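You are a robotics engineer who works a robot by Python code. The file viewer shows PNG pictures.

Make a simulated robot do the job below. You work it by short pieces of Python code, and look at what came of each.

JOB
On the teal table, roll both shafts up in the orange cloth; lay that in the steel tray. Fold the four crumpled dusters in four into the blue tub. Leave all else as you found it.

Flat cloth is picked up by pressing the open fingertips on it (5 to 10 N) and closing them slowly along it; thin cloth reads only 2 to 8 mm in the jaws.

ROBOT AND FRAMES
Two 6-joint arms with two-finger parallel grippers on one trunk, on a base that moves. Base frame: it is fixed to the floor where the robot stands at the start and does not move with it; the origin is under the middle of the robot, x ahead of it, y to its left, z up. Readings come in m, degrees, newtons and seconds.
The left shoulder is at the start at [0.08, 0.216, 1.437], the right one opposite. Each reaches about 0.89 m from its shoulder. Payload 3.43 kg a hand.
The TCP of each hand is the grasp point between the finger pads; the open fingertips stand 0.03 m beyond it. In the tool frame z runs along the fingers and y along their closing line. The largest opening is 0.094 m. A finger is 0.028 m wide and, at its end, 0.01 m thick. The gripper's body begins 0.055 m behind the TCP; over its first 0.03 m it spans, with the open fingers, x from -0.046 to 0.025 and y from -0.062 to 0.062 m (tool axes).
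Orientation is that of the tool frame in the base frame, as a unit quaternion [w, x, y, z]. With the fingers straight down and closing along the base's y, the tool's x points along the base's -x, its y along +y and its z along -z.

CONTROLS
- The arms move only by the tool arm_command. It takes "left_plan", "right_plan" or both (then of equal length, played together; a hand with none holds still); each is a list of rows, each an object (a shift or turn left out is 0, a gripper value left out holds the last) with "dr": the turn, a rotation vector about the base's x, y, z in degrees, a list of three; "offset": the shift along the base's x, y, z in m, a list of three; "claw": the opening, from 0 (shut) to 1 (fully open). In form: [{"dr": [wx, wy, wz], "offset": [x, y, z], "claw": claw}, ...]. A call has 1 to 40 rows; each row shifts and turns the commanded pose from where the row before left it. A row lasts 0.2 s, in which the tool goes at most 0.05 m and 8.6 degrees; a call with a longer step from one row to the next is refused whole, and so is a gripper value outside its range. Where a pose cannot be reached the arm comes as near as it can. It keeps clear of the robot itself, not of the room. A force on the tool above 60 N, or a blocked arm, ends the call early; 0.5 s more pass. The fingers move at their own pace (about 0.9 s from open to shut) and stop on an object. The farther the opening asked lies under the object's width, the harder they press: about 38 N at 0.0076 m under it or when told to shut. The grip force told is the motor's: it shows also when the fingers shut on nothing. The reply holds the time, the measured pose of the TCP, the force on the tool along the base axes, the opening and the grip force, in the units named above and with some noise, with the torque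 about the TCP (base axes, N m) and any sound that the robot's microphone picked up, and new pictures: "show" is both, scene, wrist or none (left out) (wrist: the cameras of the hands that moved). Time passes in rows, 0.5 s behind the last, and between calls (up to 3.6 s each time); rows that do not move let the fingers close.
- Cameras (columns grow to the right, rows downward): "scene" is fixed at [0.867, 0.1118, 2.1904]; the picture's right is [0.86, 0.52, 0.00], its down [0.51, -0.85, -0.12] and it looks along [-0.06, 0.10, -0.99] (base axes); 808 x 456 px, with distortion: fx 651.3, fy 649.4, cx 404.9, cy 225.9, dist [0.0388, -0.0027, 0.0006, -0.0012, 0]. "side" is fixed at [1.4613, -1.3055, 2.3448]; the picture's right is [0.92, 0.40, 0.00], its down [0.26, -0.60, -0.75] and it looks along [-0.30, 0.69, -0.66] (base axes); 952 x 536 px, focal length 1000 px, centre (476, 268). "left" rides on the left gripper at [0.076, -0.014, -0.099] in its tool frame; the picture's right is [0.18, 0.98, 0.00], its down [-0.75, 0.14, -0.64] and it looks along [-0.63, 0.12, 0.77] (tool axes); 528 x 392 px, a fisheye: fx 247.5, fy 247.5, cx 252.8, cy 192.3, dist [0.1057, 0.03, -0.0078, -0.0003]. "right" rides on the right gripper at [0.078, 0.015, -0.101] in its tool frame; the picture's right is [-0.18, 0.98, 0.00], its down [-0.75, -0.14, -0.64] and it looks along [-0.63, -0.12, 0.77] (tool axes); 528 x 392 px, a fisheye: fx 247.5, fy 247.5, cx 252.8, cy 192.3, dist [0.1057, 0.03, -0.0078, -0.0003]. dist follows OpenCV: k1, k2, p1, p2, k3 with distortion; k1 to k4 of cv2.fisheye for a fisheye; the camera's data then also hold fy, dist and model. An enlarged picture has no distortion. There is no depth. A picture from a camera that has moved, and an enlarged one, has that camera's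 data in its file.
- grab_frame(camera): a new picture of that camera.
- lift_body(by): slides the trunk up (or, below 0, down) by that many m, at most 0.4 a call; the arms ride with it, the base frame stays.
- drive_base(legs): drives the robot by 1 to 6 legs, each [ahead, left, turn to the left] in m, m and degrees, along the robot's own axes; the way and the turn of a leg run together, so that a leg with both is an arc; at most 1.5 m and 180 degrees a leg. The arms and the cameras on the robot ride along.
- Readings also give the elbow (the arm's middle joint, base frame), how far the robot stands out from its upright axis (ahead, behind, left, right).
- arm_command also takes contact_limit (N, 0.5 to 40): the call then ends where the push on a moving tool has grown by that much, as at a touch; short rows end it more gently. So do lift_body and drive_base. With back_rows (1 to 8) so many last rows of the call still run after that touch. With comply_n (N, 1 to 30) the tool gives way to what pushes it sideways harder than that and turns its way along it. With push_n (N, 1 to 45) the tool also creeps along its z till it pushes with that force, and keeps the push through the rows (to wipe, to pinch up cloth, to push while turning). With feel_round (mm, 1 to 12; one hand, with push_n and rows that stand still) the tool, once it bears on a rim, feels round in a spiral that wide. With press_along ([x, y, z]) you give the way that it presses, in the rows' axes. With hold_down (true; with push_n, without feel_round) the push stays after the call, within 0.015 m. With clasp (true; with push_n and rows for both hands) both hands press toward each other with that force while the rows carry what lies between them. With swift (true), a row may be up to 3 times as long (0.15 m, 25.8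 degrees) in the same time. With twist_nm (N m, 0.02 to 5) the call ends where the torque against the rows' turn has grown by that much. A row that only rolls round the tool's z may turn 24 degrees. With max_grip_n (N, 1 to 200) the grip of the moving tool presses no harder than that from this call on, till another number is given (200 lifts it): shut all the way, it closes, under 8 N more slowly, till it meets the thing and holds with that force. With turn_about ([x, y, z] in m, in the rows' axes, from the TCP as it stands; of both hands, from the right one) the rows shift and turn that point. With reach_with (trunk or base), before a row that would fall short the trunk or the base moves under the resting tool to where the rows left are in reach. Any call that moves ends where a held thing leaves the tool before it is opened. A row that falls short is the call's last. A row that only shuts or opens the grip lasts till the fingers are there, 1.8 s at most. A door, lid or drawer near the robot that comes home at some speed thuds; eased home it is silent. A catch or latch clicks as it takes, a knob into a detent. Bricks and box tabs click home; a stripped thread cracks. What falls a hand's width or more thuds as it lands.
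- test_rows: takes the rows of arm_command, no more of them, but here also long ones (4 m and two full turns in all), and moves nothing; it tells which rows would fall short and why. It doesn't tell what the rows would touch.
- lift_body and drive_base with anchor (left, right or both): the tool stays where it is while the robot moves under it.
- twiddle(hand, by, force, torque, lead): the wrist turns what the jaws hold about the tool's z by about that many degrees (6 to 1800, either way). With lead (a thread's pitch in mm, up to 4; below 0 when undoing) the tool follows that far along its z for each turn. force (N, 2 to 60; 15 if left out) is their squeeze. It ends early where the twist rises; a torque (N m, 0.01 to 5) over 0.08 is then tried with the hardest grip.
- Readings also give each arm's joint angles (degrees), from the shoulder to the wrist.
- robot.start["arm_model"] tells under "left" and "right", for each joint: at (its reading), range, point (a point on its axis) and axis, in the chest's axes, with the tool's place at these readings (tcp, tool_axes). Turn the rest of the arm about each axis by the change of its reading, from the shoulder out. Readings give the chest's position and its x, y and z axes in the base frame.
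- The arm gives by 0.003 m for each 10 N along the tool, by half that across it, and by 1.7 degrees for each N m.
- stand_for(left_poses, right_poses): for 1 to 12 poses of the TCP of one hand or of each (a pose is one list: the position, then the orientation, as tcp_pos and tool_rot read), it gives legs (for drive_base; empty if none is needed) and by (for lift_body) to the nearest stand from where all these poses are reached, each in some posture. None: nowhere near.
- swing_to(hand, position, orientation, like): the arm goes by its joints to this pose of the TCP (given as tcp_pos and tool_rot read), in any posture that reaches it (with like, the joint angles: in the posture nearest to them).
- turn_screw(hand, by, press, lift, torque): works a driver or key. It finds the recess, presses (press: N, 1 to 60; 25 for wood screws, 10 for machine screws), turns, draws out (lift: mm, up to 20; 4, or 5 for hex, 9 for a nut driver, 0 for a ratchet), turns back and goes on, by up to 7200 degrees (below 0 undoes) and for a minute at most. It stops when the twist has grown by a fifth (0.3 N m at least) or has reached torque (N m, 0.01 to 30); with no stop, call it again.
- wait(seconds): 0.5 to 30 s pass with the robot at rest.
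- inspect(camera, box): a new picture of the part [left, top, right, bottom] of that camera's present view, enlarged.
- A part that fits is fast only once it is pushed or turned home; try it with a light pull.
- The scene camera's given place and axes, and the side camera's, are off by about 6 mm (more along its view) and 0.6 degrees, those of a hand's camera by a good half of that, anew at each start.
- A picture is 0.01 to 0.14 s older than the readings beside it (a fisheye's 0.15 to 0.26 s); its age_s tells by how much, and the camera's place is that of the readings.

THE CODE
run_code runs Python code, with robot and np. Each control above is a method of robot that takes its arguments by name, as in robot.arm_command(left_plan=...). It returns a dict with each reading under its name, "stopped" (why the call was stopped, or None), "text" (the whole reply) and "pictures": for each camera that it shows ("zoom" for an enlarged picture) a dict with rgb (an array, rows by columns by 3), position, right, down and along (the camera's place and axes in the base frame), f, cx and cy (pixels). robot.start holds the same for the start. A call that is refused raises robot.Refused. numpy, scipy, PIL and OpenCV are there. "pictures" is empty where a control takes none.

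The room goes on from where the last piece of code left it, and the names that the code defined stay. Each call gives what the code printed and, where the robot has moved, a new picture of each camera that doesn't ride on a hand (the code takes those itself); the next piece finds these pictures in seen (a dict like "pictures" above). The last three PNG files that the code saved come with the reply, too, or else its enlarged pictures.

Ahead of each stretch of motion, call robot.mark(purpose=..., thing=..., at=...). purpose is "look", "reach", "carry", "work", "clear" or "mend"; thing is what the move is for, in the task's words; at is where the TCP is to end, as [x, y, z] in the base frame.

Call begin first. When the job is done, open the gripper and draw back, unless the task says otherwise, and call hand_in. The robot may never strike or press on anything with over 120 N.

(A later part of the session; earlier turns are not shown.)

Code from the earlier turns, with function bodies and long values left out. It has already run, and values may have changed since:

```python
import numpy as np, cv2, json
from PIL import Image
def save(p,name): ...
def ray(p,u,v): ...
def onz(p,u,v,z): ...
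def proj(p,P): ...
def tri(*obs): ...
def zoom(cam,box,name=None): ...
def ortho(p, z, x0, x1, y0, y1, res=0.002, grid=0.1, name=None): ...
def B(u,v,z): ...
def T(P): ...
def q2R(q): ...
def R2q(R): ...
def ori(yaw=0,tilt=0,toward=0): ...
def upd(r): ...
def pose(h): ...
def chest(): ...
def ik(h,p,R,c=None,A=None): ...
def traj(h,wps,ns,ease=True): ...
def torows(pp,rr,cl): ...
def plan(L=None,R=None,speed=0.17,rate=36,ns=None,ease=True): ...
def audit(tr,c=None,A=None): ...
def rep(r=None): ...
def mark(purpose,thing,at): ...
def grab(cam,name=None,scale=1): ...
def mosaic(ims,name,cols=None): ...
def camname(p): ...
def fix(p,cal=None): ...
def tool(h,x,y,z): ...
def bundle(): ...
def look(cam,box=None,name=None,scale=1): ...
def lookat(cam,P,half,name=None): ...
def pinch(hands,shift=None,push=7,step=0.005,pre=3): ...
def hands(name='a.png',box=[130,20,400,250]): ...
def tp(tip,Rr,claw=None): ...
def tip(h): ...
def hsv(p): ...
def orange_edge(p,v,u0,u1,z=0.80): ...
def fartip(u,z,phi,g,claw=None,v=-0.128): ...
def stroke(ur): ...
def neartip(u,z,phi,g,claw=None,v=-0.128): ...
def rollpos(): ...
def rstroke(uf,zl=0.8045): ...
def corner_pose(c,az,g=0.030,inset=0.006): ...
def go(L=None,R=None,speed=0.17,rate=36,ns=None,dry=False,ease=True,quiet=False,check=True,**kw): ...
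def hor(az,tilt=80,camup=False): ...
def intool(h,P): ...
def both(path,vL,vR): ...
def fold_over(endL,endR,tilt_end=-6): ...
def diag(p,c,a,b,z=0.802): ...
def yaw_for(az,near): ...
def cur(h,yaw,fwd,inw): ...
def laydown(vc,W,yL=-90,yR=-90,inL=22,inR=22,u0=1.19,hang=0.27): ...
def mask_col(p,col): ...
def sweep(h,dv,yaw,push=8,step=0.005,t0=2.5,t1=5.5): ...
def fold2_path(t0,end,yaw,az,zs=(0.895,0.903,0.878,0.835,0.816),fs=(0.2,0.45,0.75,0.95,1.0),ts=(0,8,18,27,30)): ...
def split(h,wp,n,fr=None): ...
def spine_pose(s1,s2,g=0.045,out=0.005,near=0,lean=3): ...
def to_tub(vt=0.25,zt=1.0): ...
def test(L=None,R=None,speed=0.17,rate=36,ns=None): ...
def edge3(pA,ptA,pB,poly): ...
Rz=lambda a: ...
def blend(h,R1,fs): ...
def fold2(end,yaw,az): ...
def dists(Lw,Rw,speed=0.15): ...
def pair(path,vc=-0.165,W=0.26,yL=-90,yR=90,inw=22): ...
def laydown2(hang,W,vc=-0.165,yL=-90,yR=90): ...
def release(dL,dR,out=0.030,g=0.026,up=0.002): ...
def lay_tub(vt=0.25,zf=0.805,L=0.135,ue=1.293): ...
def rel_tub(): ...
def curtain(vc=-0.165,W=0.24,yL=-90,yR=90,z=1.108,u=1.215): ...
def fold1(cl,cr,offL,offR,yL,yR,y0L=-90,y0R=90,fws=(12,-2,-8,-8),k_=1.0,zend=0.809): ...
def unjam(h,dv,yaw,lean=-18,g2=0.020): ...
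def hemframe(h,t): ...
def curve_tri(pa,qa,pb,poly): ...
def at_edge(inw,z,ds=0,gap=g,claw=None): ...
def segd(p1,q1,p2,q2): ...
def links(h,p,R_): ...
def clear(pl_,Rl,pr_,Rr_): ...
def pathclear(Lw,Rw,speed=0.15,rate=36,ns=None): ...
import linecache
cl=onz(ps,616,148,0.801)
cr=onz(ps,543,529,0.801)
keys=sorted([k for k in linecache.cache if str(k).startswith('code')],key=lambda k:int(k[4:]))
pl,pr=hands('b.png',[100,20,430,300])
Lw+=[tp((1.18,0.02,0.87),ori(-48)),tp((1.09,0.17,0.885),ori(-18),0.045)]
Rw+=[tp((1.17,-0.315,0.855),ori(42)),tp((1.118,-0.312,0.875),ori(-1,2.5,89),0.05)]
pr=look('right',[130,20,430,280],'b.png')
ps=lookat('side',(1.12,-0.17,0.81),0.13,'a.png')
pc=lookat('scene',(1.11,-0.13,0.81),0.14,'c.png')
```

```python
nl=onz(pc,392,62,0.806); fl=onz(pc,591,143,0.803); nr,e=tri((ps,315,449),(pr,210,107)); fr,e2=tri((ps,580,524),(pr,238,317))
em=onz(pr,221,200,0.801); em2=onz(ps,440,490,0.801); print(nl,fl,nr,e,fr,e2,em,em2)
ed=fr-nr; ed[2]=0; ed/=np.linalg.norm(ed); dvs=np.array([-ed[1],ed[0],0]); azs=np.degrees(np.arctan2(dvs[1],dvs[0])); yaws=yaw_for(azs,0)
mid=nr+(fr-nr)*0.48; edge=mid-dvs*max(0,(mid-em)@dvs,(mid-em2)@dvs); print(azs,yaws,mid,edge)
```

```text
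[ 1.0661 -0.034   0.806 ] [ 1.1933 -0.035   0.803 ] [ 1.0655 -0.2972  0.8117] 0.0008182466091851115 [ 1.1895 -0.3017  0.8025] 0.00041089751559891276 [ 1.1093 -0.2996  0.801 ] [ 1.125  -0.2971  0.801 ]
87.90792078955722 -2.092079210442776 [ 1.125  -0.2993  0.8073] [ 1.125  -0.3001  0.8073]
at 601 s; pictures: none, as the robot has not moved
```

```python
g=0.05; c=edge+dvs*(g/2-0.004); Rg=ori(yaws,2.5,azs)
w=[tp((c[0],c[1],0.835),Rg,g),tp((c[0],c[1],0.808),Rg)]
mark('reach','red duster (end of the strip)',w[-1][0])
go(R=w,speed=[0.12,0.08],quiet=True)
pr0=look('right',[130,60,400,260])
sweep('right',dvs,yaws)
pr=look('right',[170,80,370,280]); mosaic([pr0,pr],'b.png')
ps=lookat('side',(1.12,-0.26,0.81),0.06,'a.png')
```

```text
left [1.0888 0.1698 0.9136] z [ 0.01  0.   -1.  ] F [ 2.1 -0.5  1.1] gap 0.0449 grip 0.1
right [ 1.1274 -0.2607  0.832 ] z [ 0.   0.1 -1. ] F [ 0.3 -2.4  6.2] gap 0.0062 grip 18.7
  > right joints allow a turn about the tool's z of: [170.0, -170.0]
b.png tile 528 528
at 606 s; pictures: scene, side, b.png, a.png
```

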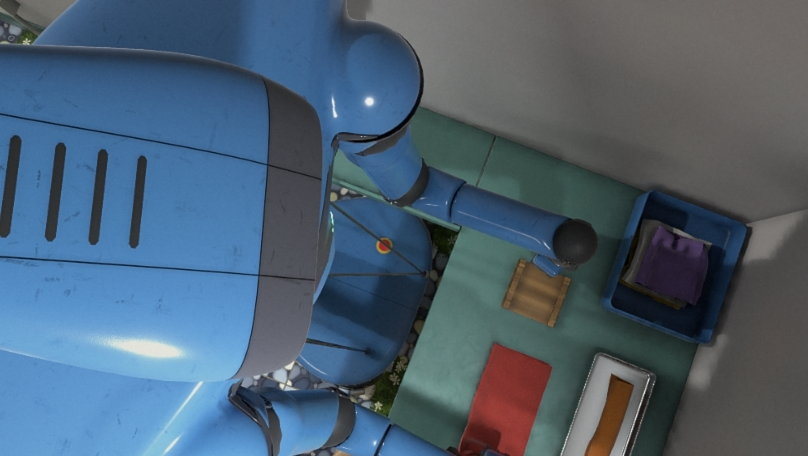

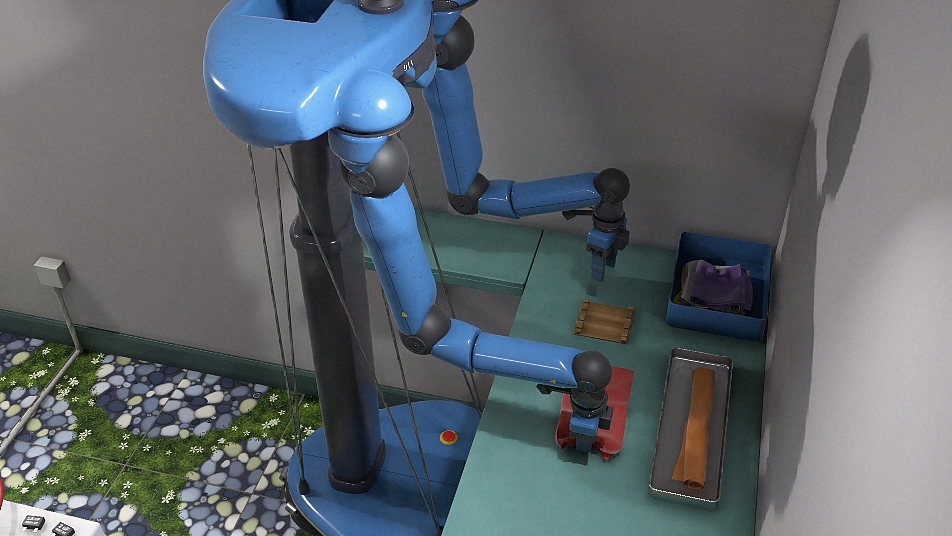

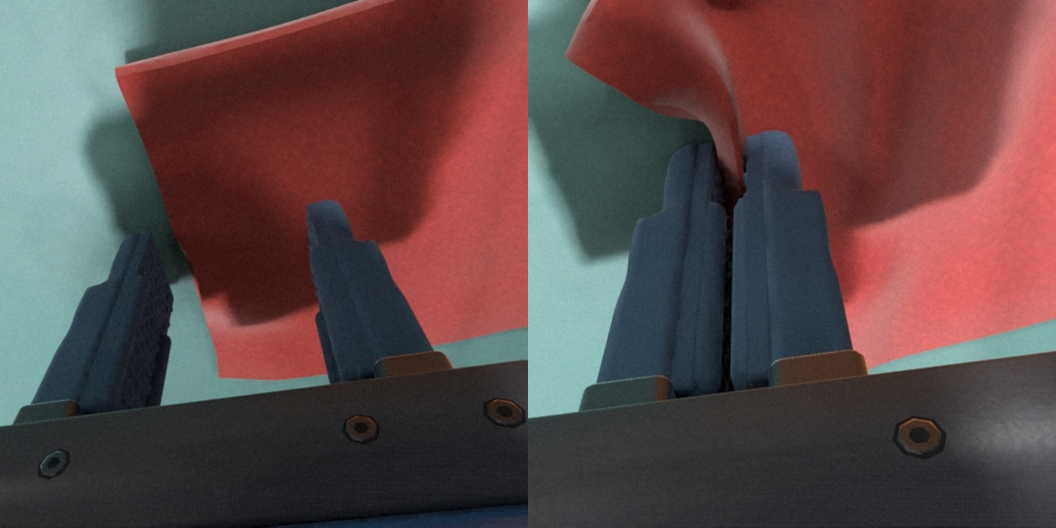

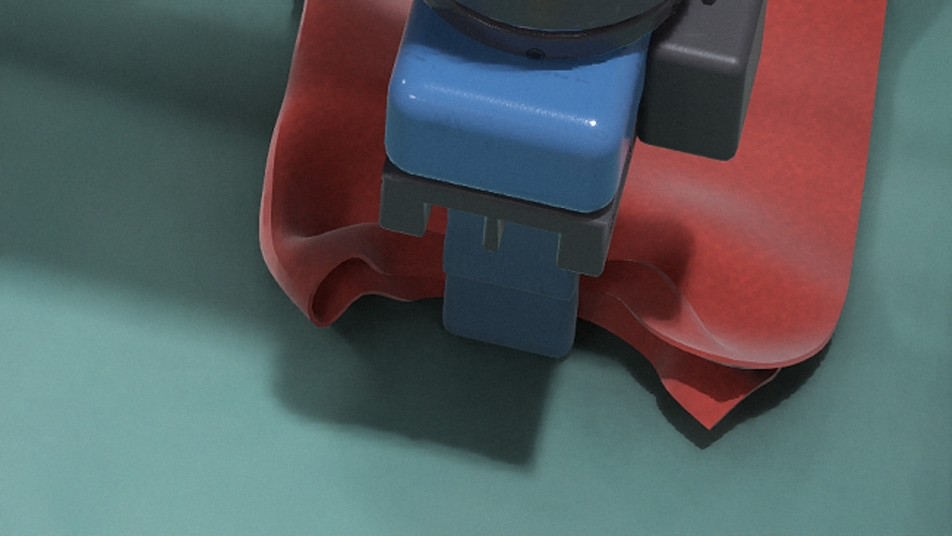

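```python
end=np.array([1.1285,-0.064,0.804]); t0=tip('right'); print(t0)
w=[]
for f,z,t,y in zip((0.06,0.25,0.48,0.76,0.95,1.0),(0.848,0.880,0.887,0.868,0.833,0.816),(-2,2,6,11,16,20),(-2,-2,-1,-1,0,0)):
    q=t0+(end-t0)*f; q[2]=z; w.append(tp(q,ori(y,t,y+270)))
test(None,w,0.14)
mark('work','red duster (second fold)',w[-1][0])
r=go(R=w[:2],speed=0.12)
ps=lookat('side',(1.125,-0.21,0.84),0.08,'a.png')
pr=look('right',[100,20,400,280],'b.png')
```

```text
[ 1.1275 -0.2578  0.8021]
[2 2 2 3 2 1] 12 every row is in reach
right jmin [ -34.    6.   71.  -17. -112.   -2.] jmax [  5.  20. 102.   6. -96.  32.] jend [ -34.   20.   71.  -17. -102.   32.] elbow vmax -0.160 zmin 1.041 wrist vmax 0.016 cam vmax -0.005 zmin 0.934
left [1.0892 0.1702 0.9135] z [ 0.01 -0.   -1.  ] F [ 1.6 -0.7  1. ] gap 0.0449 grip 0.2
right [ 1.1273 -0.2067  0.9075] z [-0.   -0.03 -1.  ] F [ 0.   0.3 -0.1] gap 0.004 grip 38.3
  > right joints allow a turn about the tool's z of: [160.0, -180.0]
at 607 s; pictures: scene, side, a.png, b.png
```

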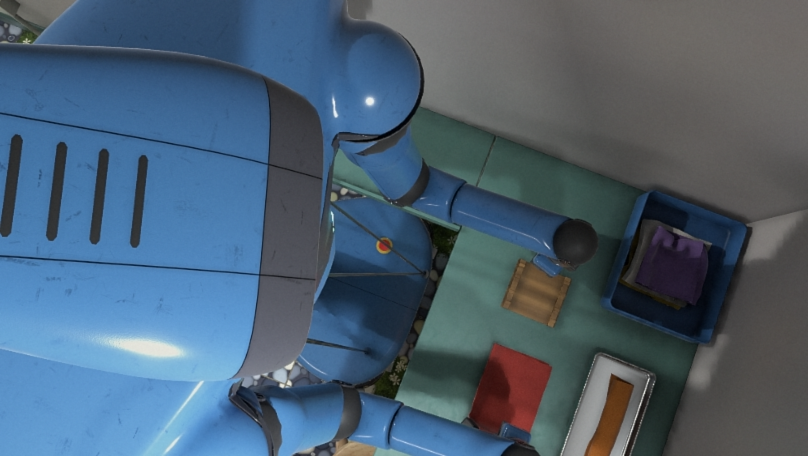

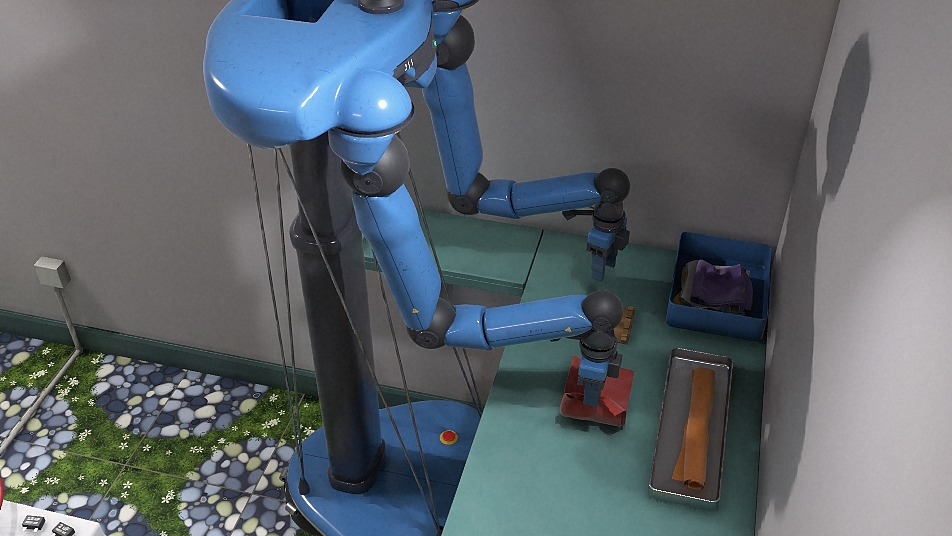

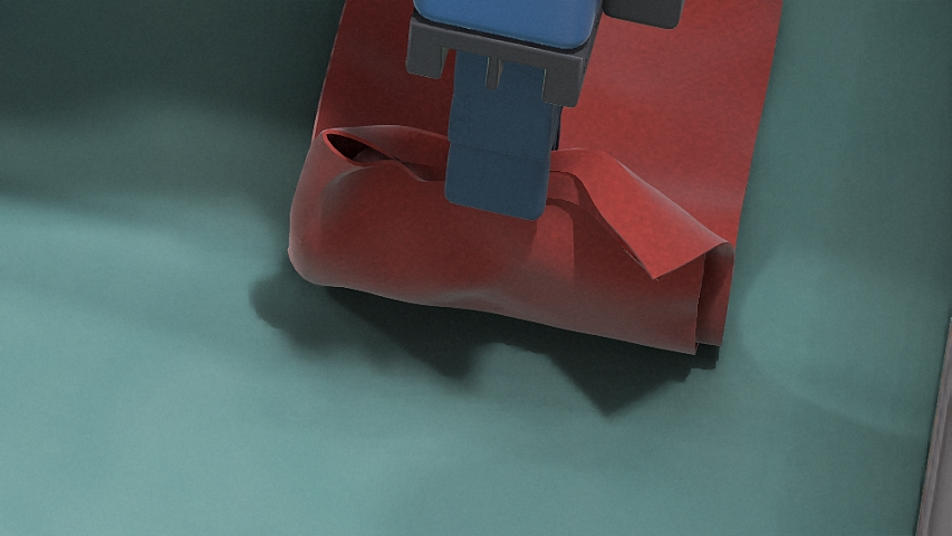

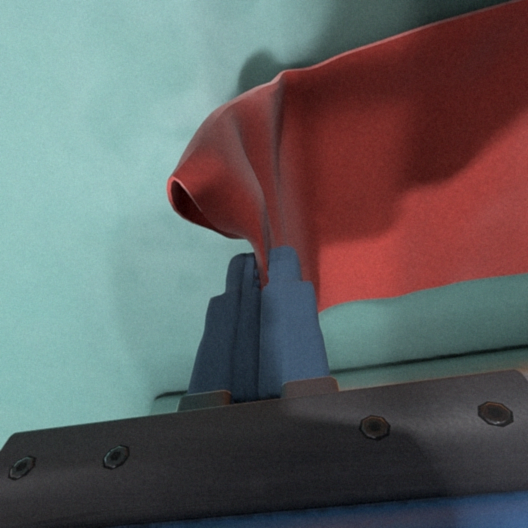

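```python
r=go(R=w[2:],speed=0.13)
ps0=lookat('side',(1.125,-0.1,0.82),0.09,'c.png')
ax=np.array([0,1.,0]); az=90; yaw=0; t1=tip('right')
w2=[tp(t1+ax*0.001,ori(yaw,10,az+180),0.03),tp(np.array([*(t1+ax*0.002)[:2],0.8155]),ori(yaw,3,az),None)]
mark('clear','red duster',w2[-1][0])
r=go(R=w2,ns=[3,2])
ps=lookat('side',(1.125,-0.09,0.82),0.09,'a.png')
pr=look('right',[130,20,400,260],'b.png')
```

```text
left [1.0896 0.1705 0.9132] z [ 0.01 -0.   -1.  ] F [ 1.6 -0.3  1.3] gap 0.0449 grip 0.0
right [ 1.1282 -0.0537  0.8439] z [-0.   -0.34 -0.94] F [-0.5  0.7  2.4] gap 0.004 grip 38.2
  > right joints allow a turn about the tool's z of: [140.0, -200.0]
left [1.0892 0.1695 0.9135] z [ 0.01  0.   -1.  ] F [ 1.3 -0.2  1.3] gap 0.0449 grip 0.0
right [ 1.1277 -0.0644  0.8459] z [ 0.    0.05 -1.  ] F [-0.6  1.2  1. ] gap 0.0299 grip 0.1
  > right joints allow a turn about the tool's z of: [140.0, -190.0]
at 611 s; pictures: scene, side, c.png, a.png, b.png
```

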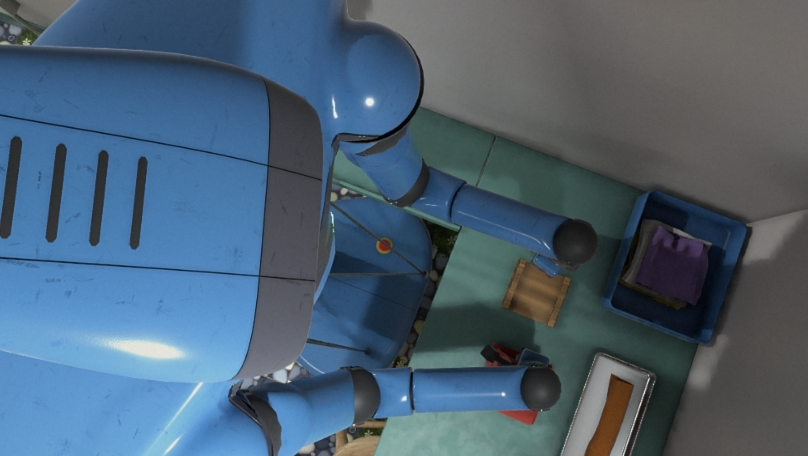

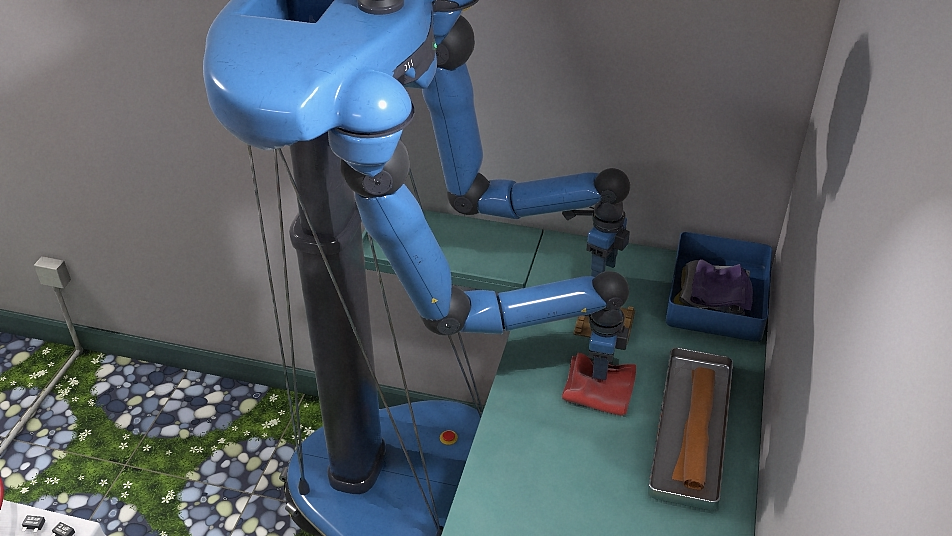

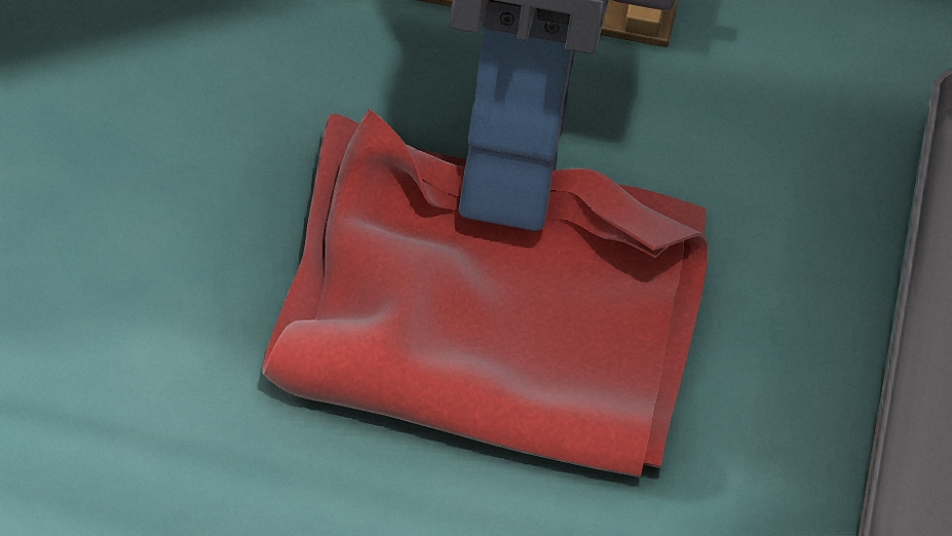

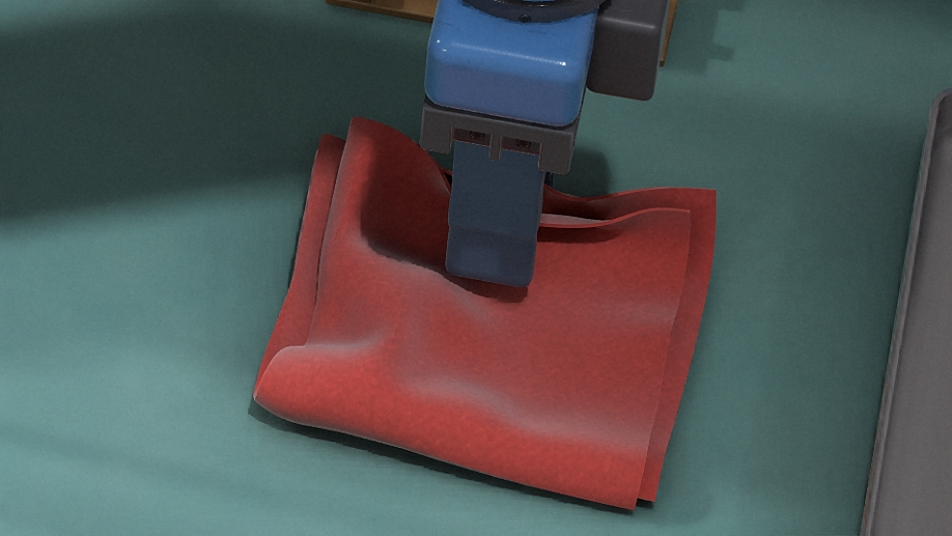

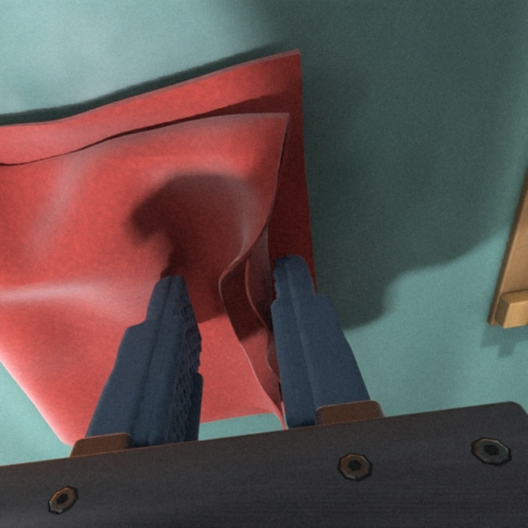

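```python
Rr=ori(yaw,3,az)
w=[tp((1.127,-0.040,0.8155),Rr),tp((1.126,-0.015,0.8145),Rr),tp((1.125,-0.002,0.817),Rr),tp((1.122,0.0,0.86),Rr)]
mark('work','red duster (smooth the hem)',w[-1][0])
r=go(R=w,speed=0.08)
ps=lookat('side',(1.125,-0.1,0.82),0.09,'a.png')
pr=look('right',[60,20,400,300],'b.png')
pc=lookat('scene',(1.125,-0.1,0.82),0.11,'c.png')
```

```text
left [1.0893 0.1701 0.9133] z [ 0.01 -0.   -1.  ] F [ 1.5 -0.7  1.2] gap 0.0449 grip 0.1
right [ 1.1231 -0.0011  0.8892] z [-0.01  0.05 -1.  ] F [-1.4  1.1 -0.5] gap 0.0299 grip 0.1
  > right joints allow a turn about the tool's z of: [140.0, -200.0]
at 613 s; pictures: scene, side, a.png, b.png, c.png
```

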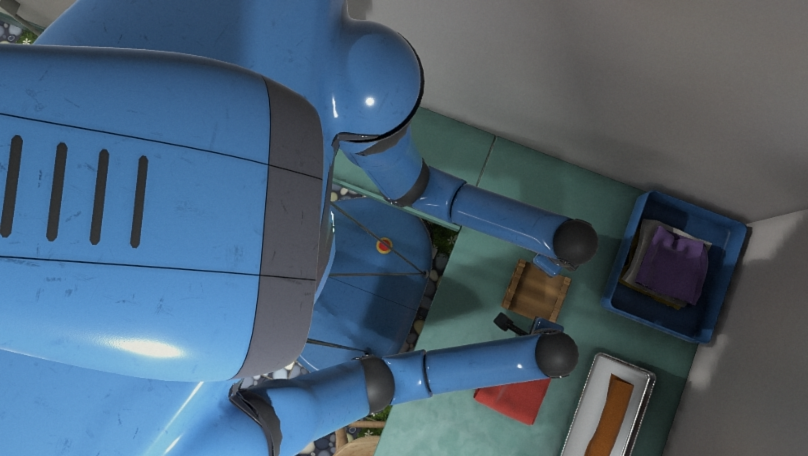

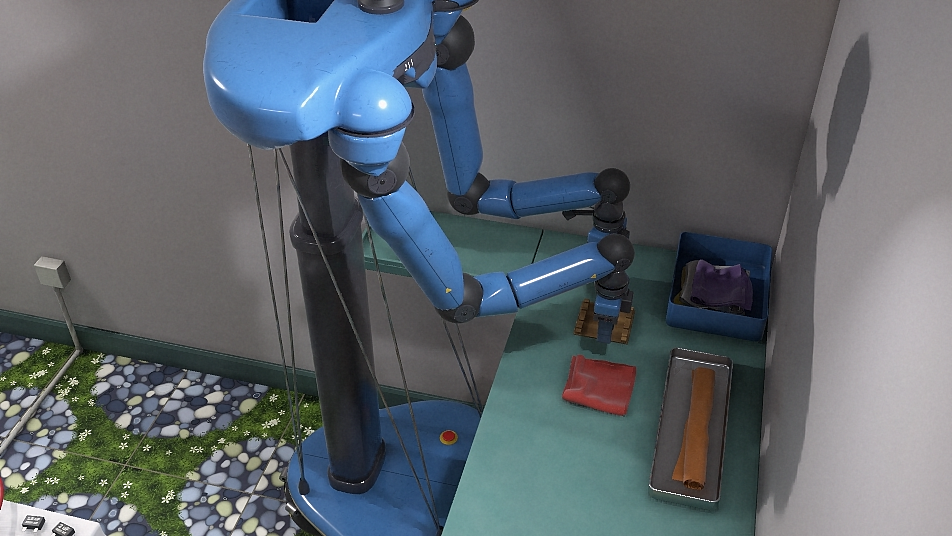

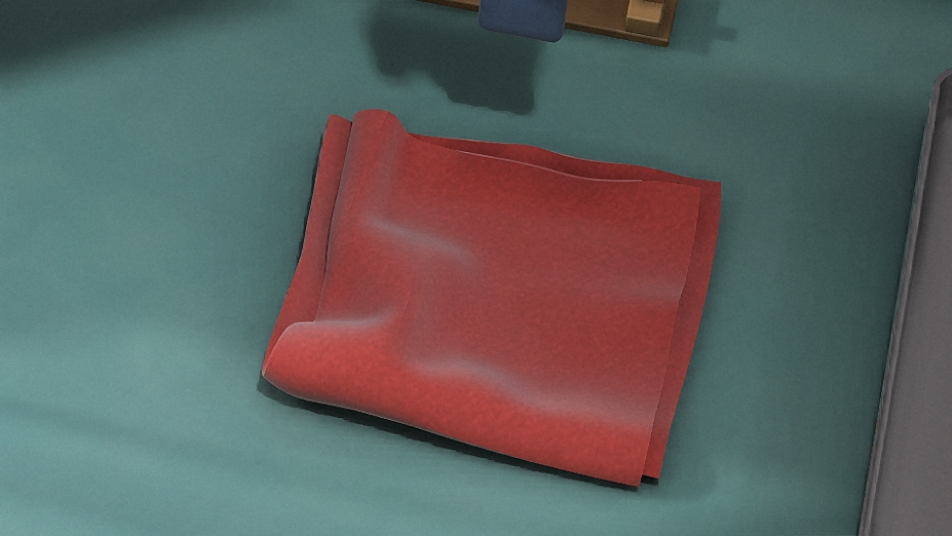

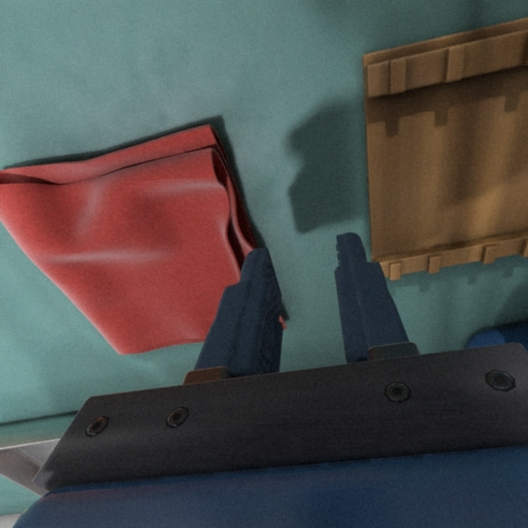

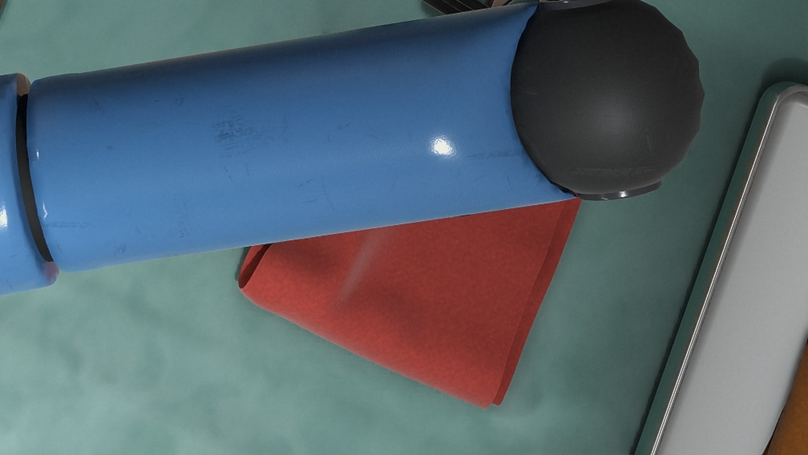

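```python
s1,e1=tri((ps,263,375),(pc,240,288)); s2,e2=tri((ps,638,486),(pc,487,407)); sm=onz(pc,350,347,0.808); print(s1,e1,s2,e2,sm)
s1=s1.copy(); s2=s2.copy(); s1[2]=0; s2[2]=0; s2[0]+=0.004
c,n,a,y,Rs=spine_pose(s1,s2,0.042,out=0.006); print(c,n,a,y)
L=[tp((1.10,0.07,0.905),ori(-14),0.042),tp((1.115,-0.06,0.895),ori(-8),0.042),tp((c[0],c[1],0.85),Rs,0.042),tp((c[0],c[1],0.814),Rs,0.042)]
Rr=[tp((1.12,-0.13,0.93),ori(5,8,20),0.04),tp((1.10,-0.29,0.96),ori(12,22,15),0.06),tp((1.08,-0.36,0.97),hor(12,30),0.08),tp((1.07,-0.38,0.975),hor(10,32),0.094)]
test(L,Rr,0.2,rate=40,ns=[4,4,4,2]); pathclear(L,Rr,0.2,40,ns=[4,4,4,2])
```

```text
[ 1.0633 -0.1543  0.8098] 0.0005576075952289665 [ 1.1904 -0.1635  0.8021] 0.0012346979213801468 [ 1.1214 -0.1606  0.808 ]
[ 1.1299 -0.1439  0.    ] [0.0701 0.9975 0.    ] 85.97813434901022 -4.021865650989781
[4 4 4 2] 14 every row is in reach
left jmin [ -41.    1.   59.   -2. -115.  -15.] jmax [ -2.  29. 110.   0. -90.  37.] jend [-41.  29.  59.  -2. -90.  37.] elbow vmax 0.182 zmin 1.036 wrist vmax 0.170 cam vmax 0.180 zmin 0.942
right jmin [ -31.  -10.   86.    1. -111.  -38.] jmax [ 36.  16. 132.  23. -99.  32.] jend [ 36. -10. 132.  23. -99. -38.] elbow vmax -0.176 zmin 1.033 wrist vmax -0.012 cam vmax 0.009 zmin 0.991
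clear [0.059, 0.063, 0.069, 0.077, 0.084, 0.094, 0.107, 0.117, 0.123, 0.119, 0.112, 0.109, 0.114, 0.127, 0.135]
at 613 s; pictures: scene, side
```

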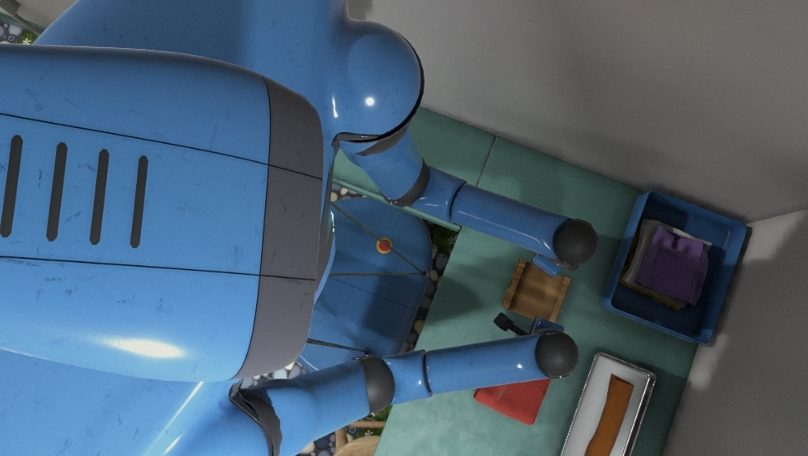

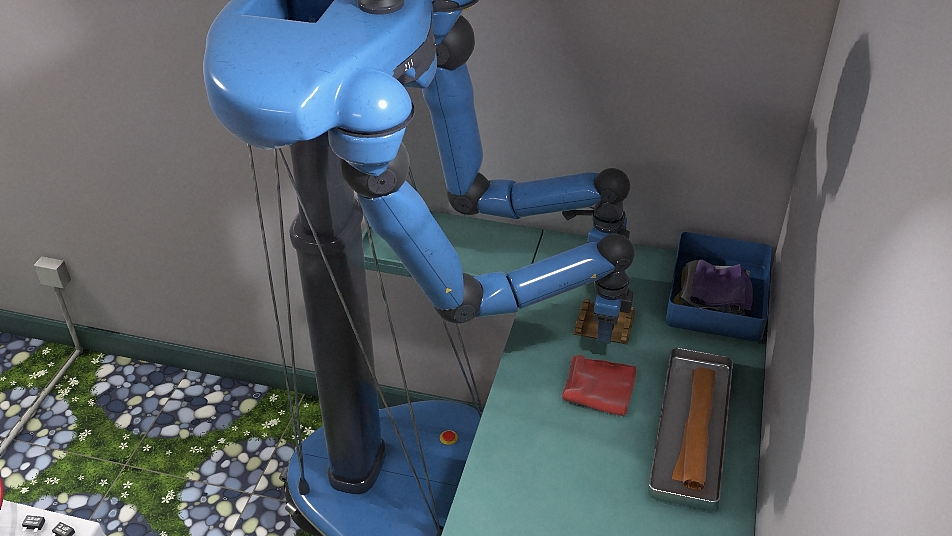

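```python
mark('reach','red duster (folded)',L[-1][0])
r=go(L=L,R=Rr,speed=0.2,rate=40,ns=[4,4,4,2],quiet=True)
pl0=look('left',[130,20,400,250])
dv=n.copy(); yaw=y
r=sweep('left',dv,yaw,push=8,t0=3,t1=5)
ps=lookat('side',(1.13,-0.11,0.81),0.09,'a.png')
pl=look('left',[130,20,400,250]); mosaic([pl0,pl],'b.png')
```

```text
left [ 1.1308 -0.1298  0.8325] z [ 0.01  0.09 -1.  ] F [-1.  -3.9  8.3] gap 0.0062 grip 18.3
right [ 1.0531 -0.3829  1.0006] z [ 0.52  0.09 -0.85] F [-1.   2.2  2.8] gap 0.0939 grip 0.0
  > left joints allow a turn about the tool's z of: [200.0, -130.0]
b.png tile 528 528
at 620 s; pictures: scene, side, a.png, b.png
```

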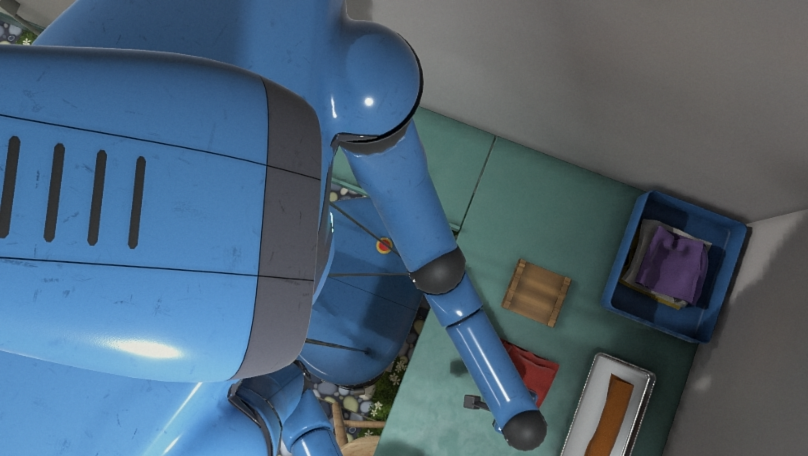

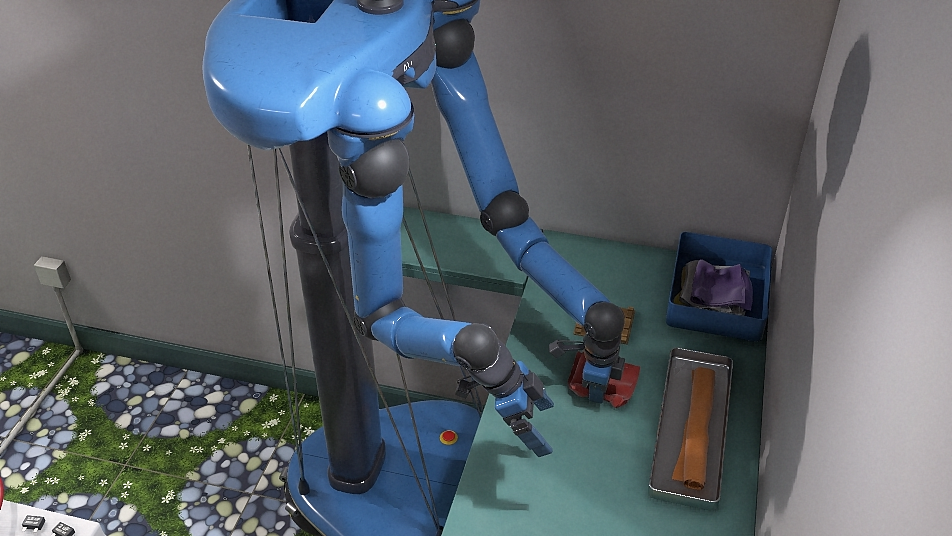

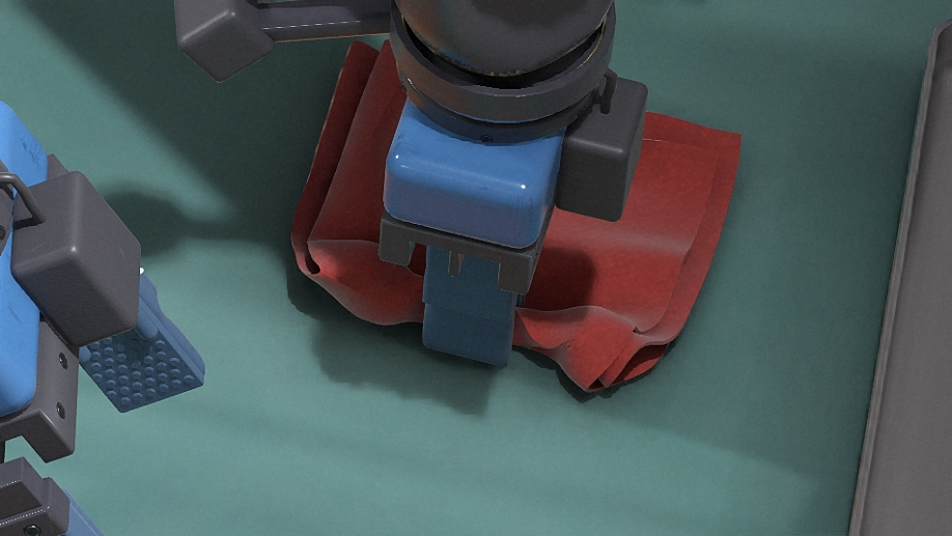

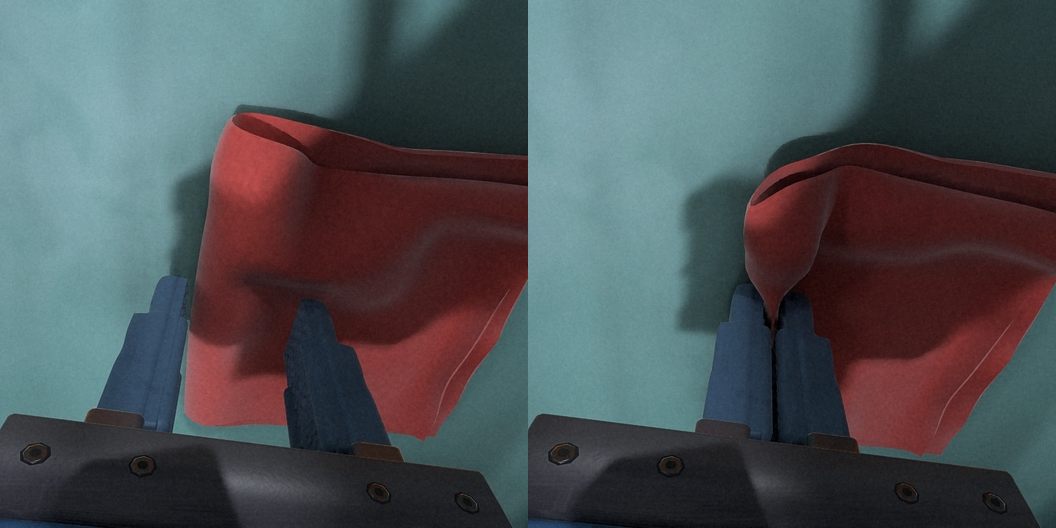

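```python
t0=tip('left'); print(t0)
W=[tp((t0[0]+0.003,t0[1]+0.022,0.862),ori(-5,3,80)),tp((t0[0]+0.012,t0[1]+0.05,0.915),ori(-12,10,40))]
mark('carry','red duster (folded)',W[-1][0])
r=go(L=W,speed=0.11)
ps=lookat('side',(1.14,-0.075,0.87),0.09,'a.png')
pl=look('left',[130,20,400,250]); pr=lookat('right',(1.14,-0.075,0.87),0.10); mosaic([pl,pr],'b.png')
```

```text
[ 1.131  -0.1272  0.8026]
left [ 1.1387 -0.0786  0.9416] z [ 0.13  0.11 -0.98] F [ 0.6 -0.9  0.8] gap 0.0037 grip 9.3
right [ 1.0542 -0.383   1.0007] z [ 0.52  0.09 -0.85] F [-1.3  1.9  3. ] gap 0.0939 grip 0.2
  > left joints allow a turn about the tool's z of: [190.0, -150.0]
b.png tile 528 528
at 622 s; pictures: scene, side, a.png, b.png
```

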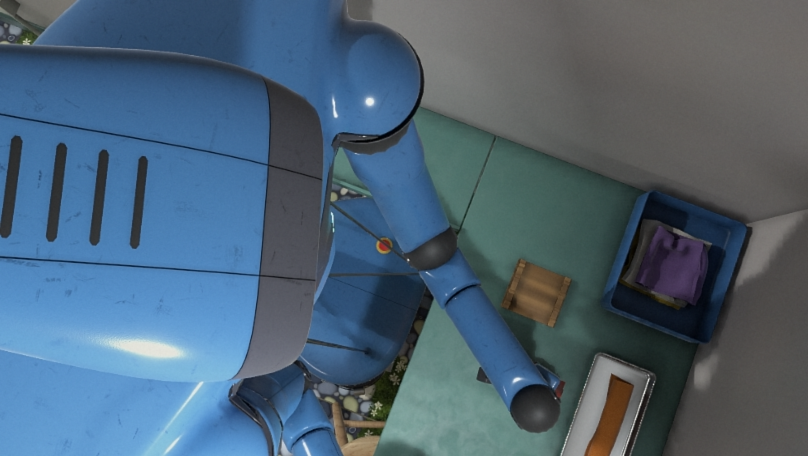

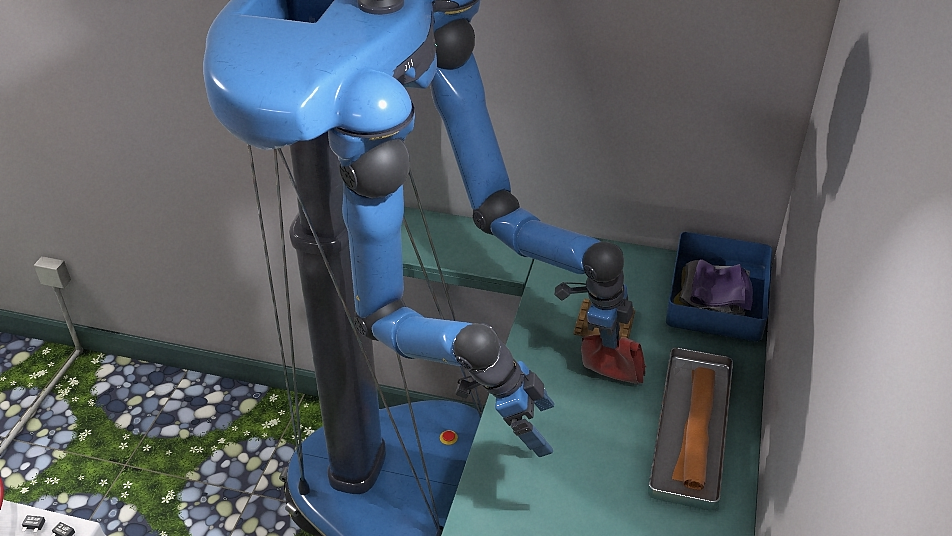

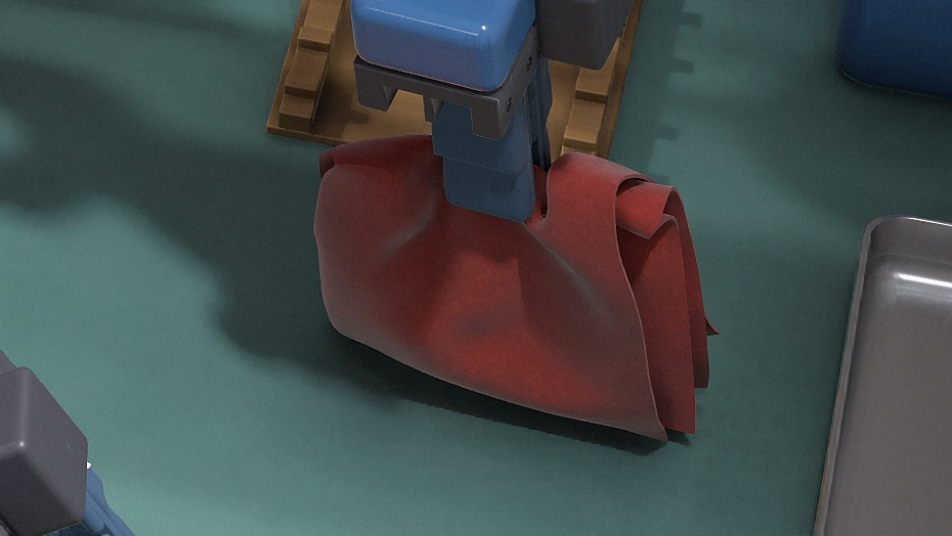

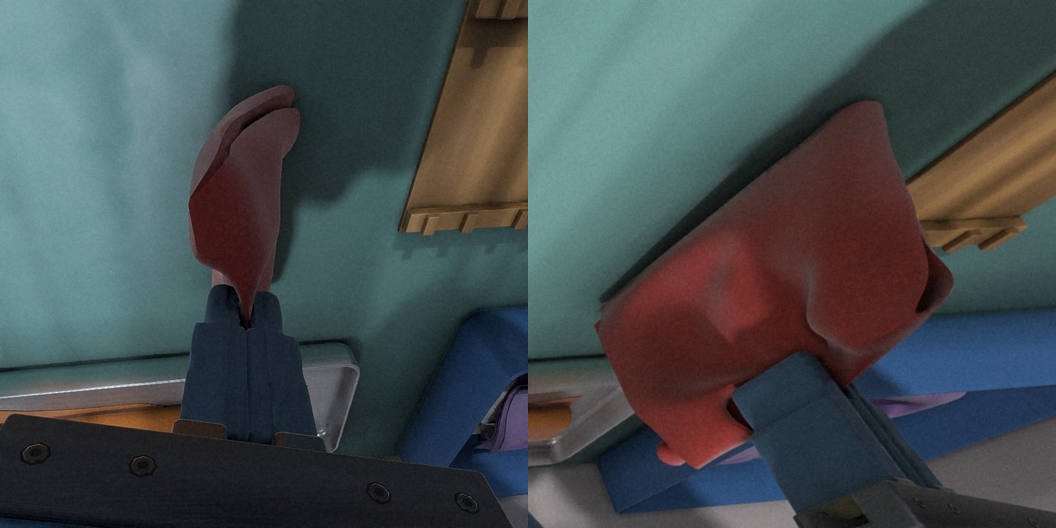

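```python
pc=lookat('scene',(1.34,0.25,0.83),0.13,'c.png'); ps0=lookat('side',(1.34,0.25,0.845),0.10)
W=[tp((1.18,0.0,1.0),ori(-40,22,10)),tp((1.25,0.10,1.035),ori(-65,28,2)),tp((1.33,0.20,1.04),ori(-83,31,0)),tp((1.388,0.252,1.025),ori(-90,33,0))]
test(W,None,0.13)
mark('carry','red duster (folded)',W[-1][0])
r=go(L=W,speed=0.13)
ps=lookat('side',(1.36,0.25,0.92),0.15,'a.png')
pl=look('left',[100,0,430,280],'b.png')
```

```text
[5 5 5 4] 19 every row is in reach
left jmin [ -37.   16.   83.  -15. -109.  -97.] jmax [  7.  33. 113.   4. -83.  22.] jend [  7.  33.  83.   4. -83. -97.] elbow vmax 0.213 zmin 1.059 wrist vmax 0.252 cam vmax 0.328 zmin 1.029
left [1.3718 0.2519 1.0502] z [ 0.55 -0.   -0.84] F [ 0.2 -1.4  1.3] gap 0.0037 grip 9.8
right [ 1.0541 -0.3829  1.0007] z [ 0.52  0.09 -0.85] F [-1.4  2.4  3.6] gap 0.0939 grip 0.0
  > left joints allow a turn about the tool's z of: [70.0, -270.0]
at 627 s; pictures: scene, side, c.png, a.png, b.png
```

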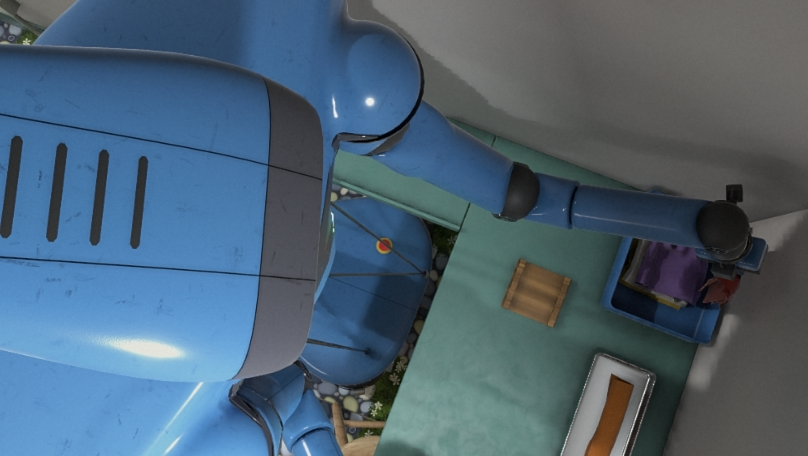

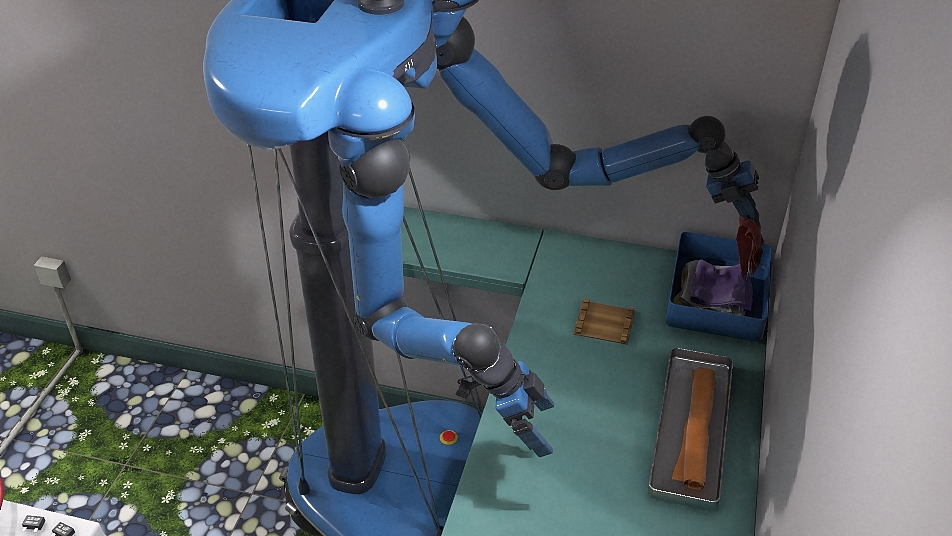

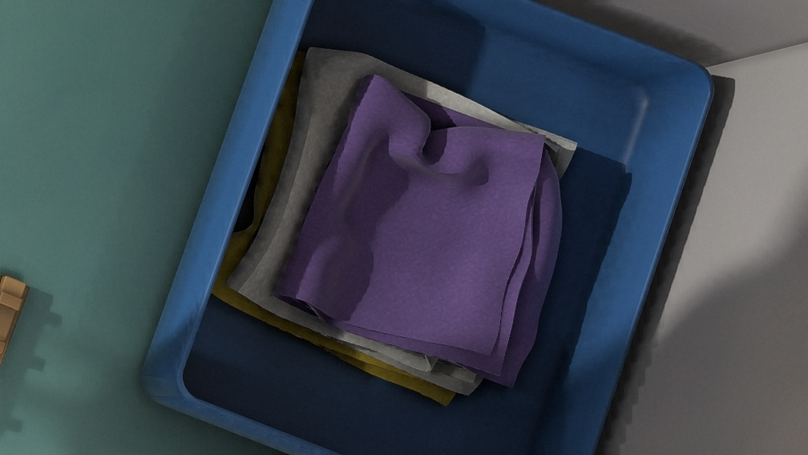

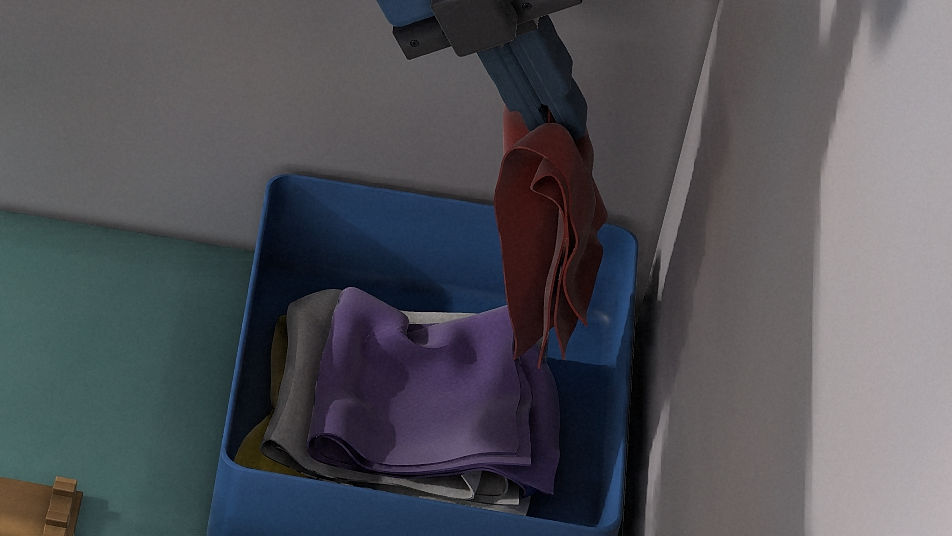

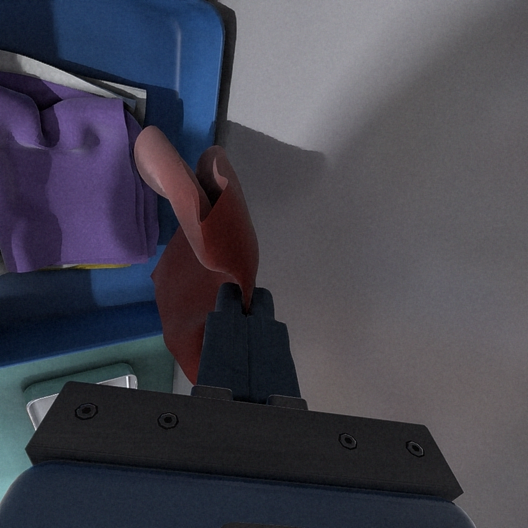

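```python
print(tip('left'))
print('hem near',tri((ps,516,360),(pl,151,277)))
for q in [(516,360),(540,368),(563,358),(584,326)]:
    o,d=ray(ps,*q); print(q,[ (o+d*(v-o[1])/d[1]) for v in (0.185,0.20)])
for q in [(150,127),(215,146)]: print(q,[onz(pl,*q,z) for z in (0.90,0.915)])
Image.fromarray(ps0['rgb'].astype(np.uint8)).save('a.png')
for nm,a_,b_ in (('spine far',(345,288),(373,74)),('spine near',(310,440),(273,295)),('top near corner',(519,456),(492,354)),('bottom near',(554,494),(513,386))):
    print(nm,tri((ps,*a_),(pc,*b_)))
```

```text
[1.3882 0.2519 1.0251]
hem near (array([1.3873, 0.2075, 0.8987]), np.float64(0.001001257632699072))
(516, 360) [array([1.3845, 0.185 , 0.9171]), array([1.3858, 0.2   , 0.9045])]
(540, 368) [array([1.3974, 0.185 , 0.9143]), array([1.3988, 0.2   , 0.9017])]
(563, 358) [array([1.4077, 0.185 , 0.9237]), array([1.4092, 0.2   , 0.9112])]
(584, 326) [array([1.4142, 0.185 , 0.9475]), array([1.4158, 0.2   , 0.9352])]
(150, 127) [array([1.3873, 0.3107, 0.9   ]), array([1.3817, 0.3122, 0.915 ])]
(215, 146) [array([1.4352, 0.3056, 0.9   ]), array([1.4265, 0.3075, 0.915 ])]
spine far (array([1.2945, 0.3194, 0.8366]), np.float64(0.0002463235608859874))
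spine near (array([1.2865, 0.1911, 0.8309]), np.float64(0.0013729038295345484))
top near corner (array([1.3994, 0.2025, 0.8356]), np.float64(0.0003907826347840614))
bottom near (array([1.421 , 0.1932, 0.8207]), np.float64(0.0001833073058396516))
at 627 s; pictures: a.png
```

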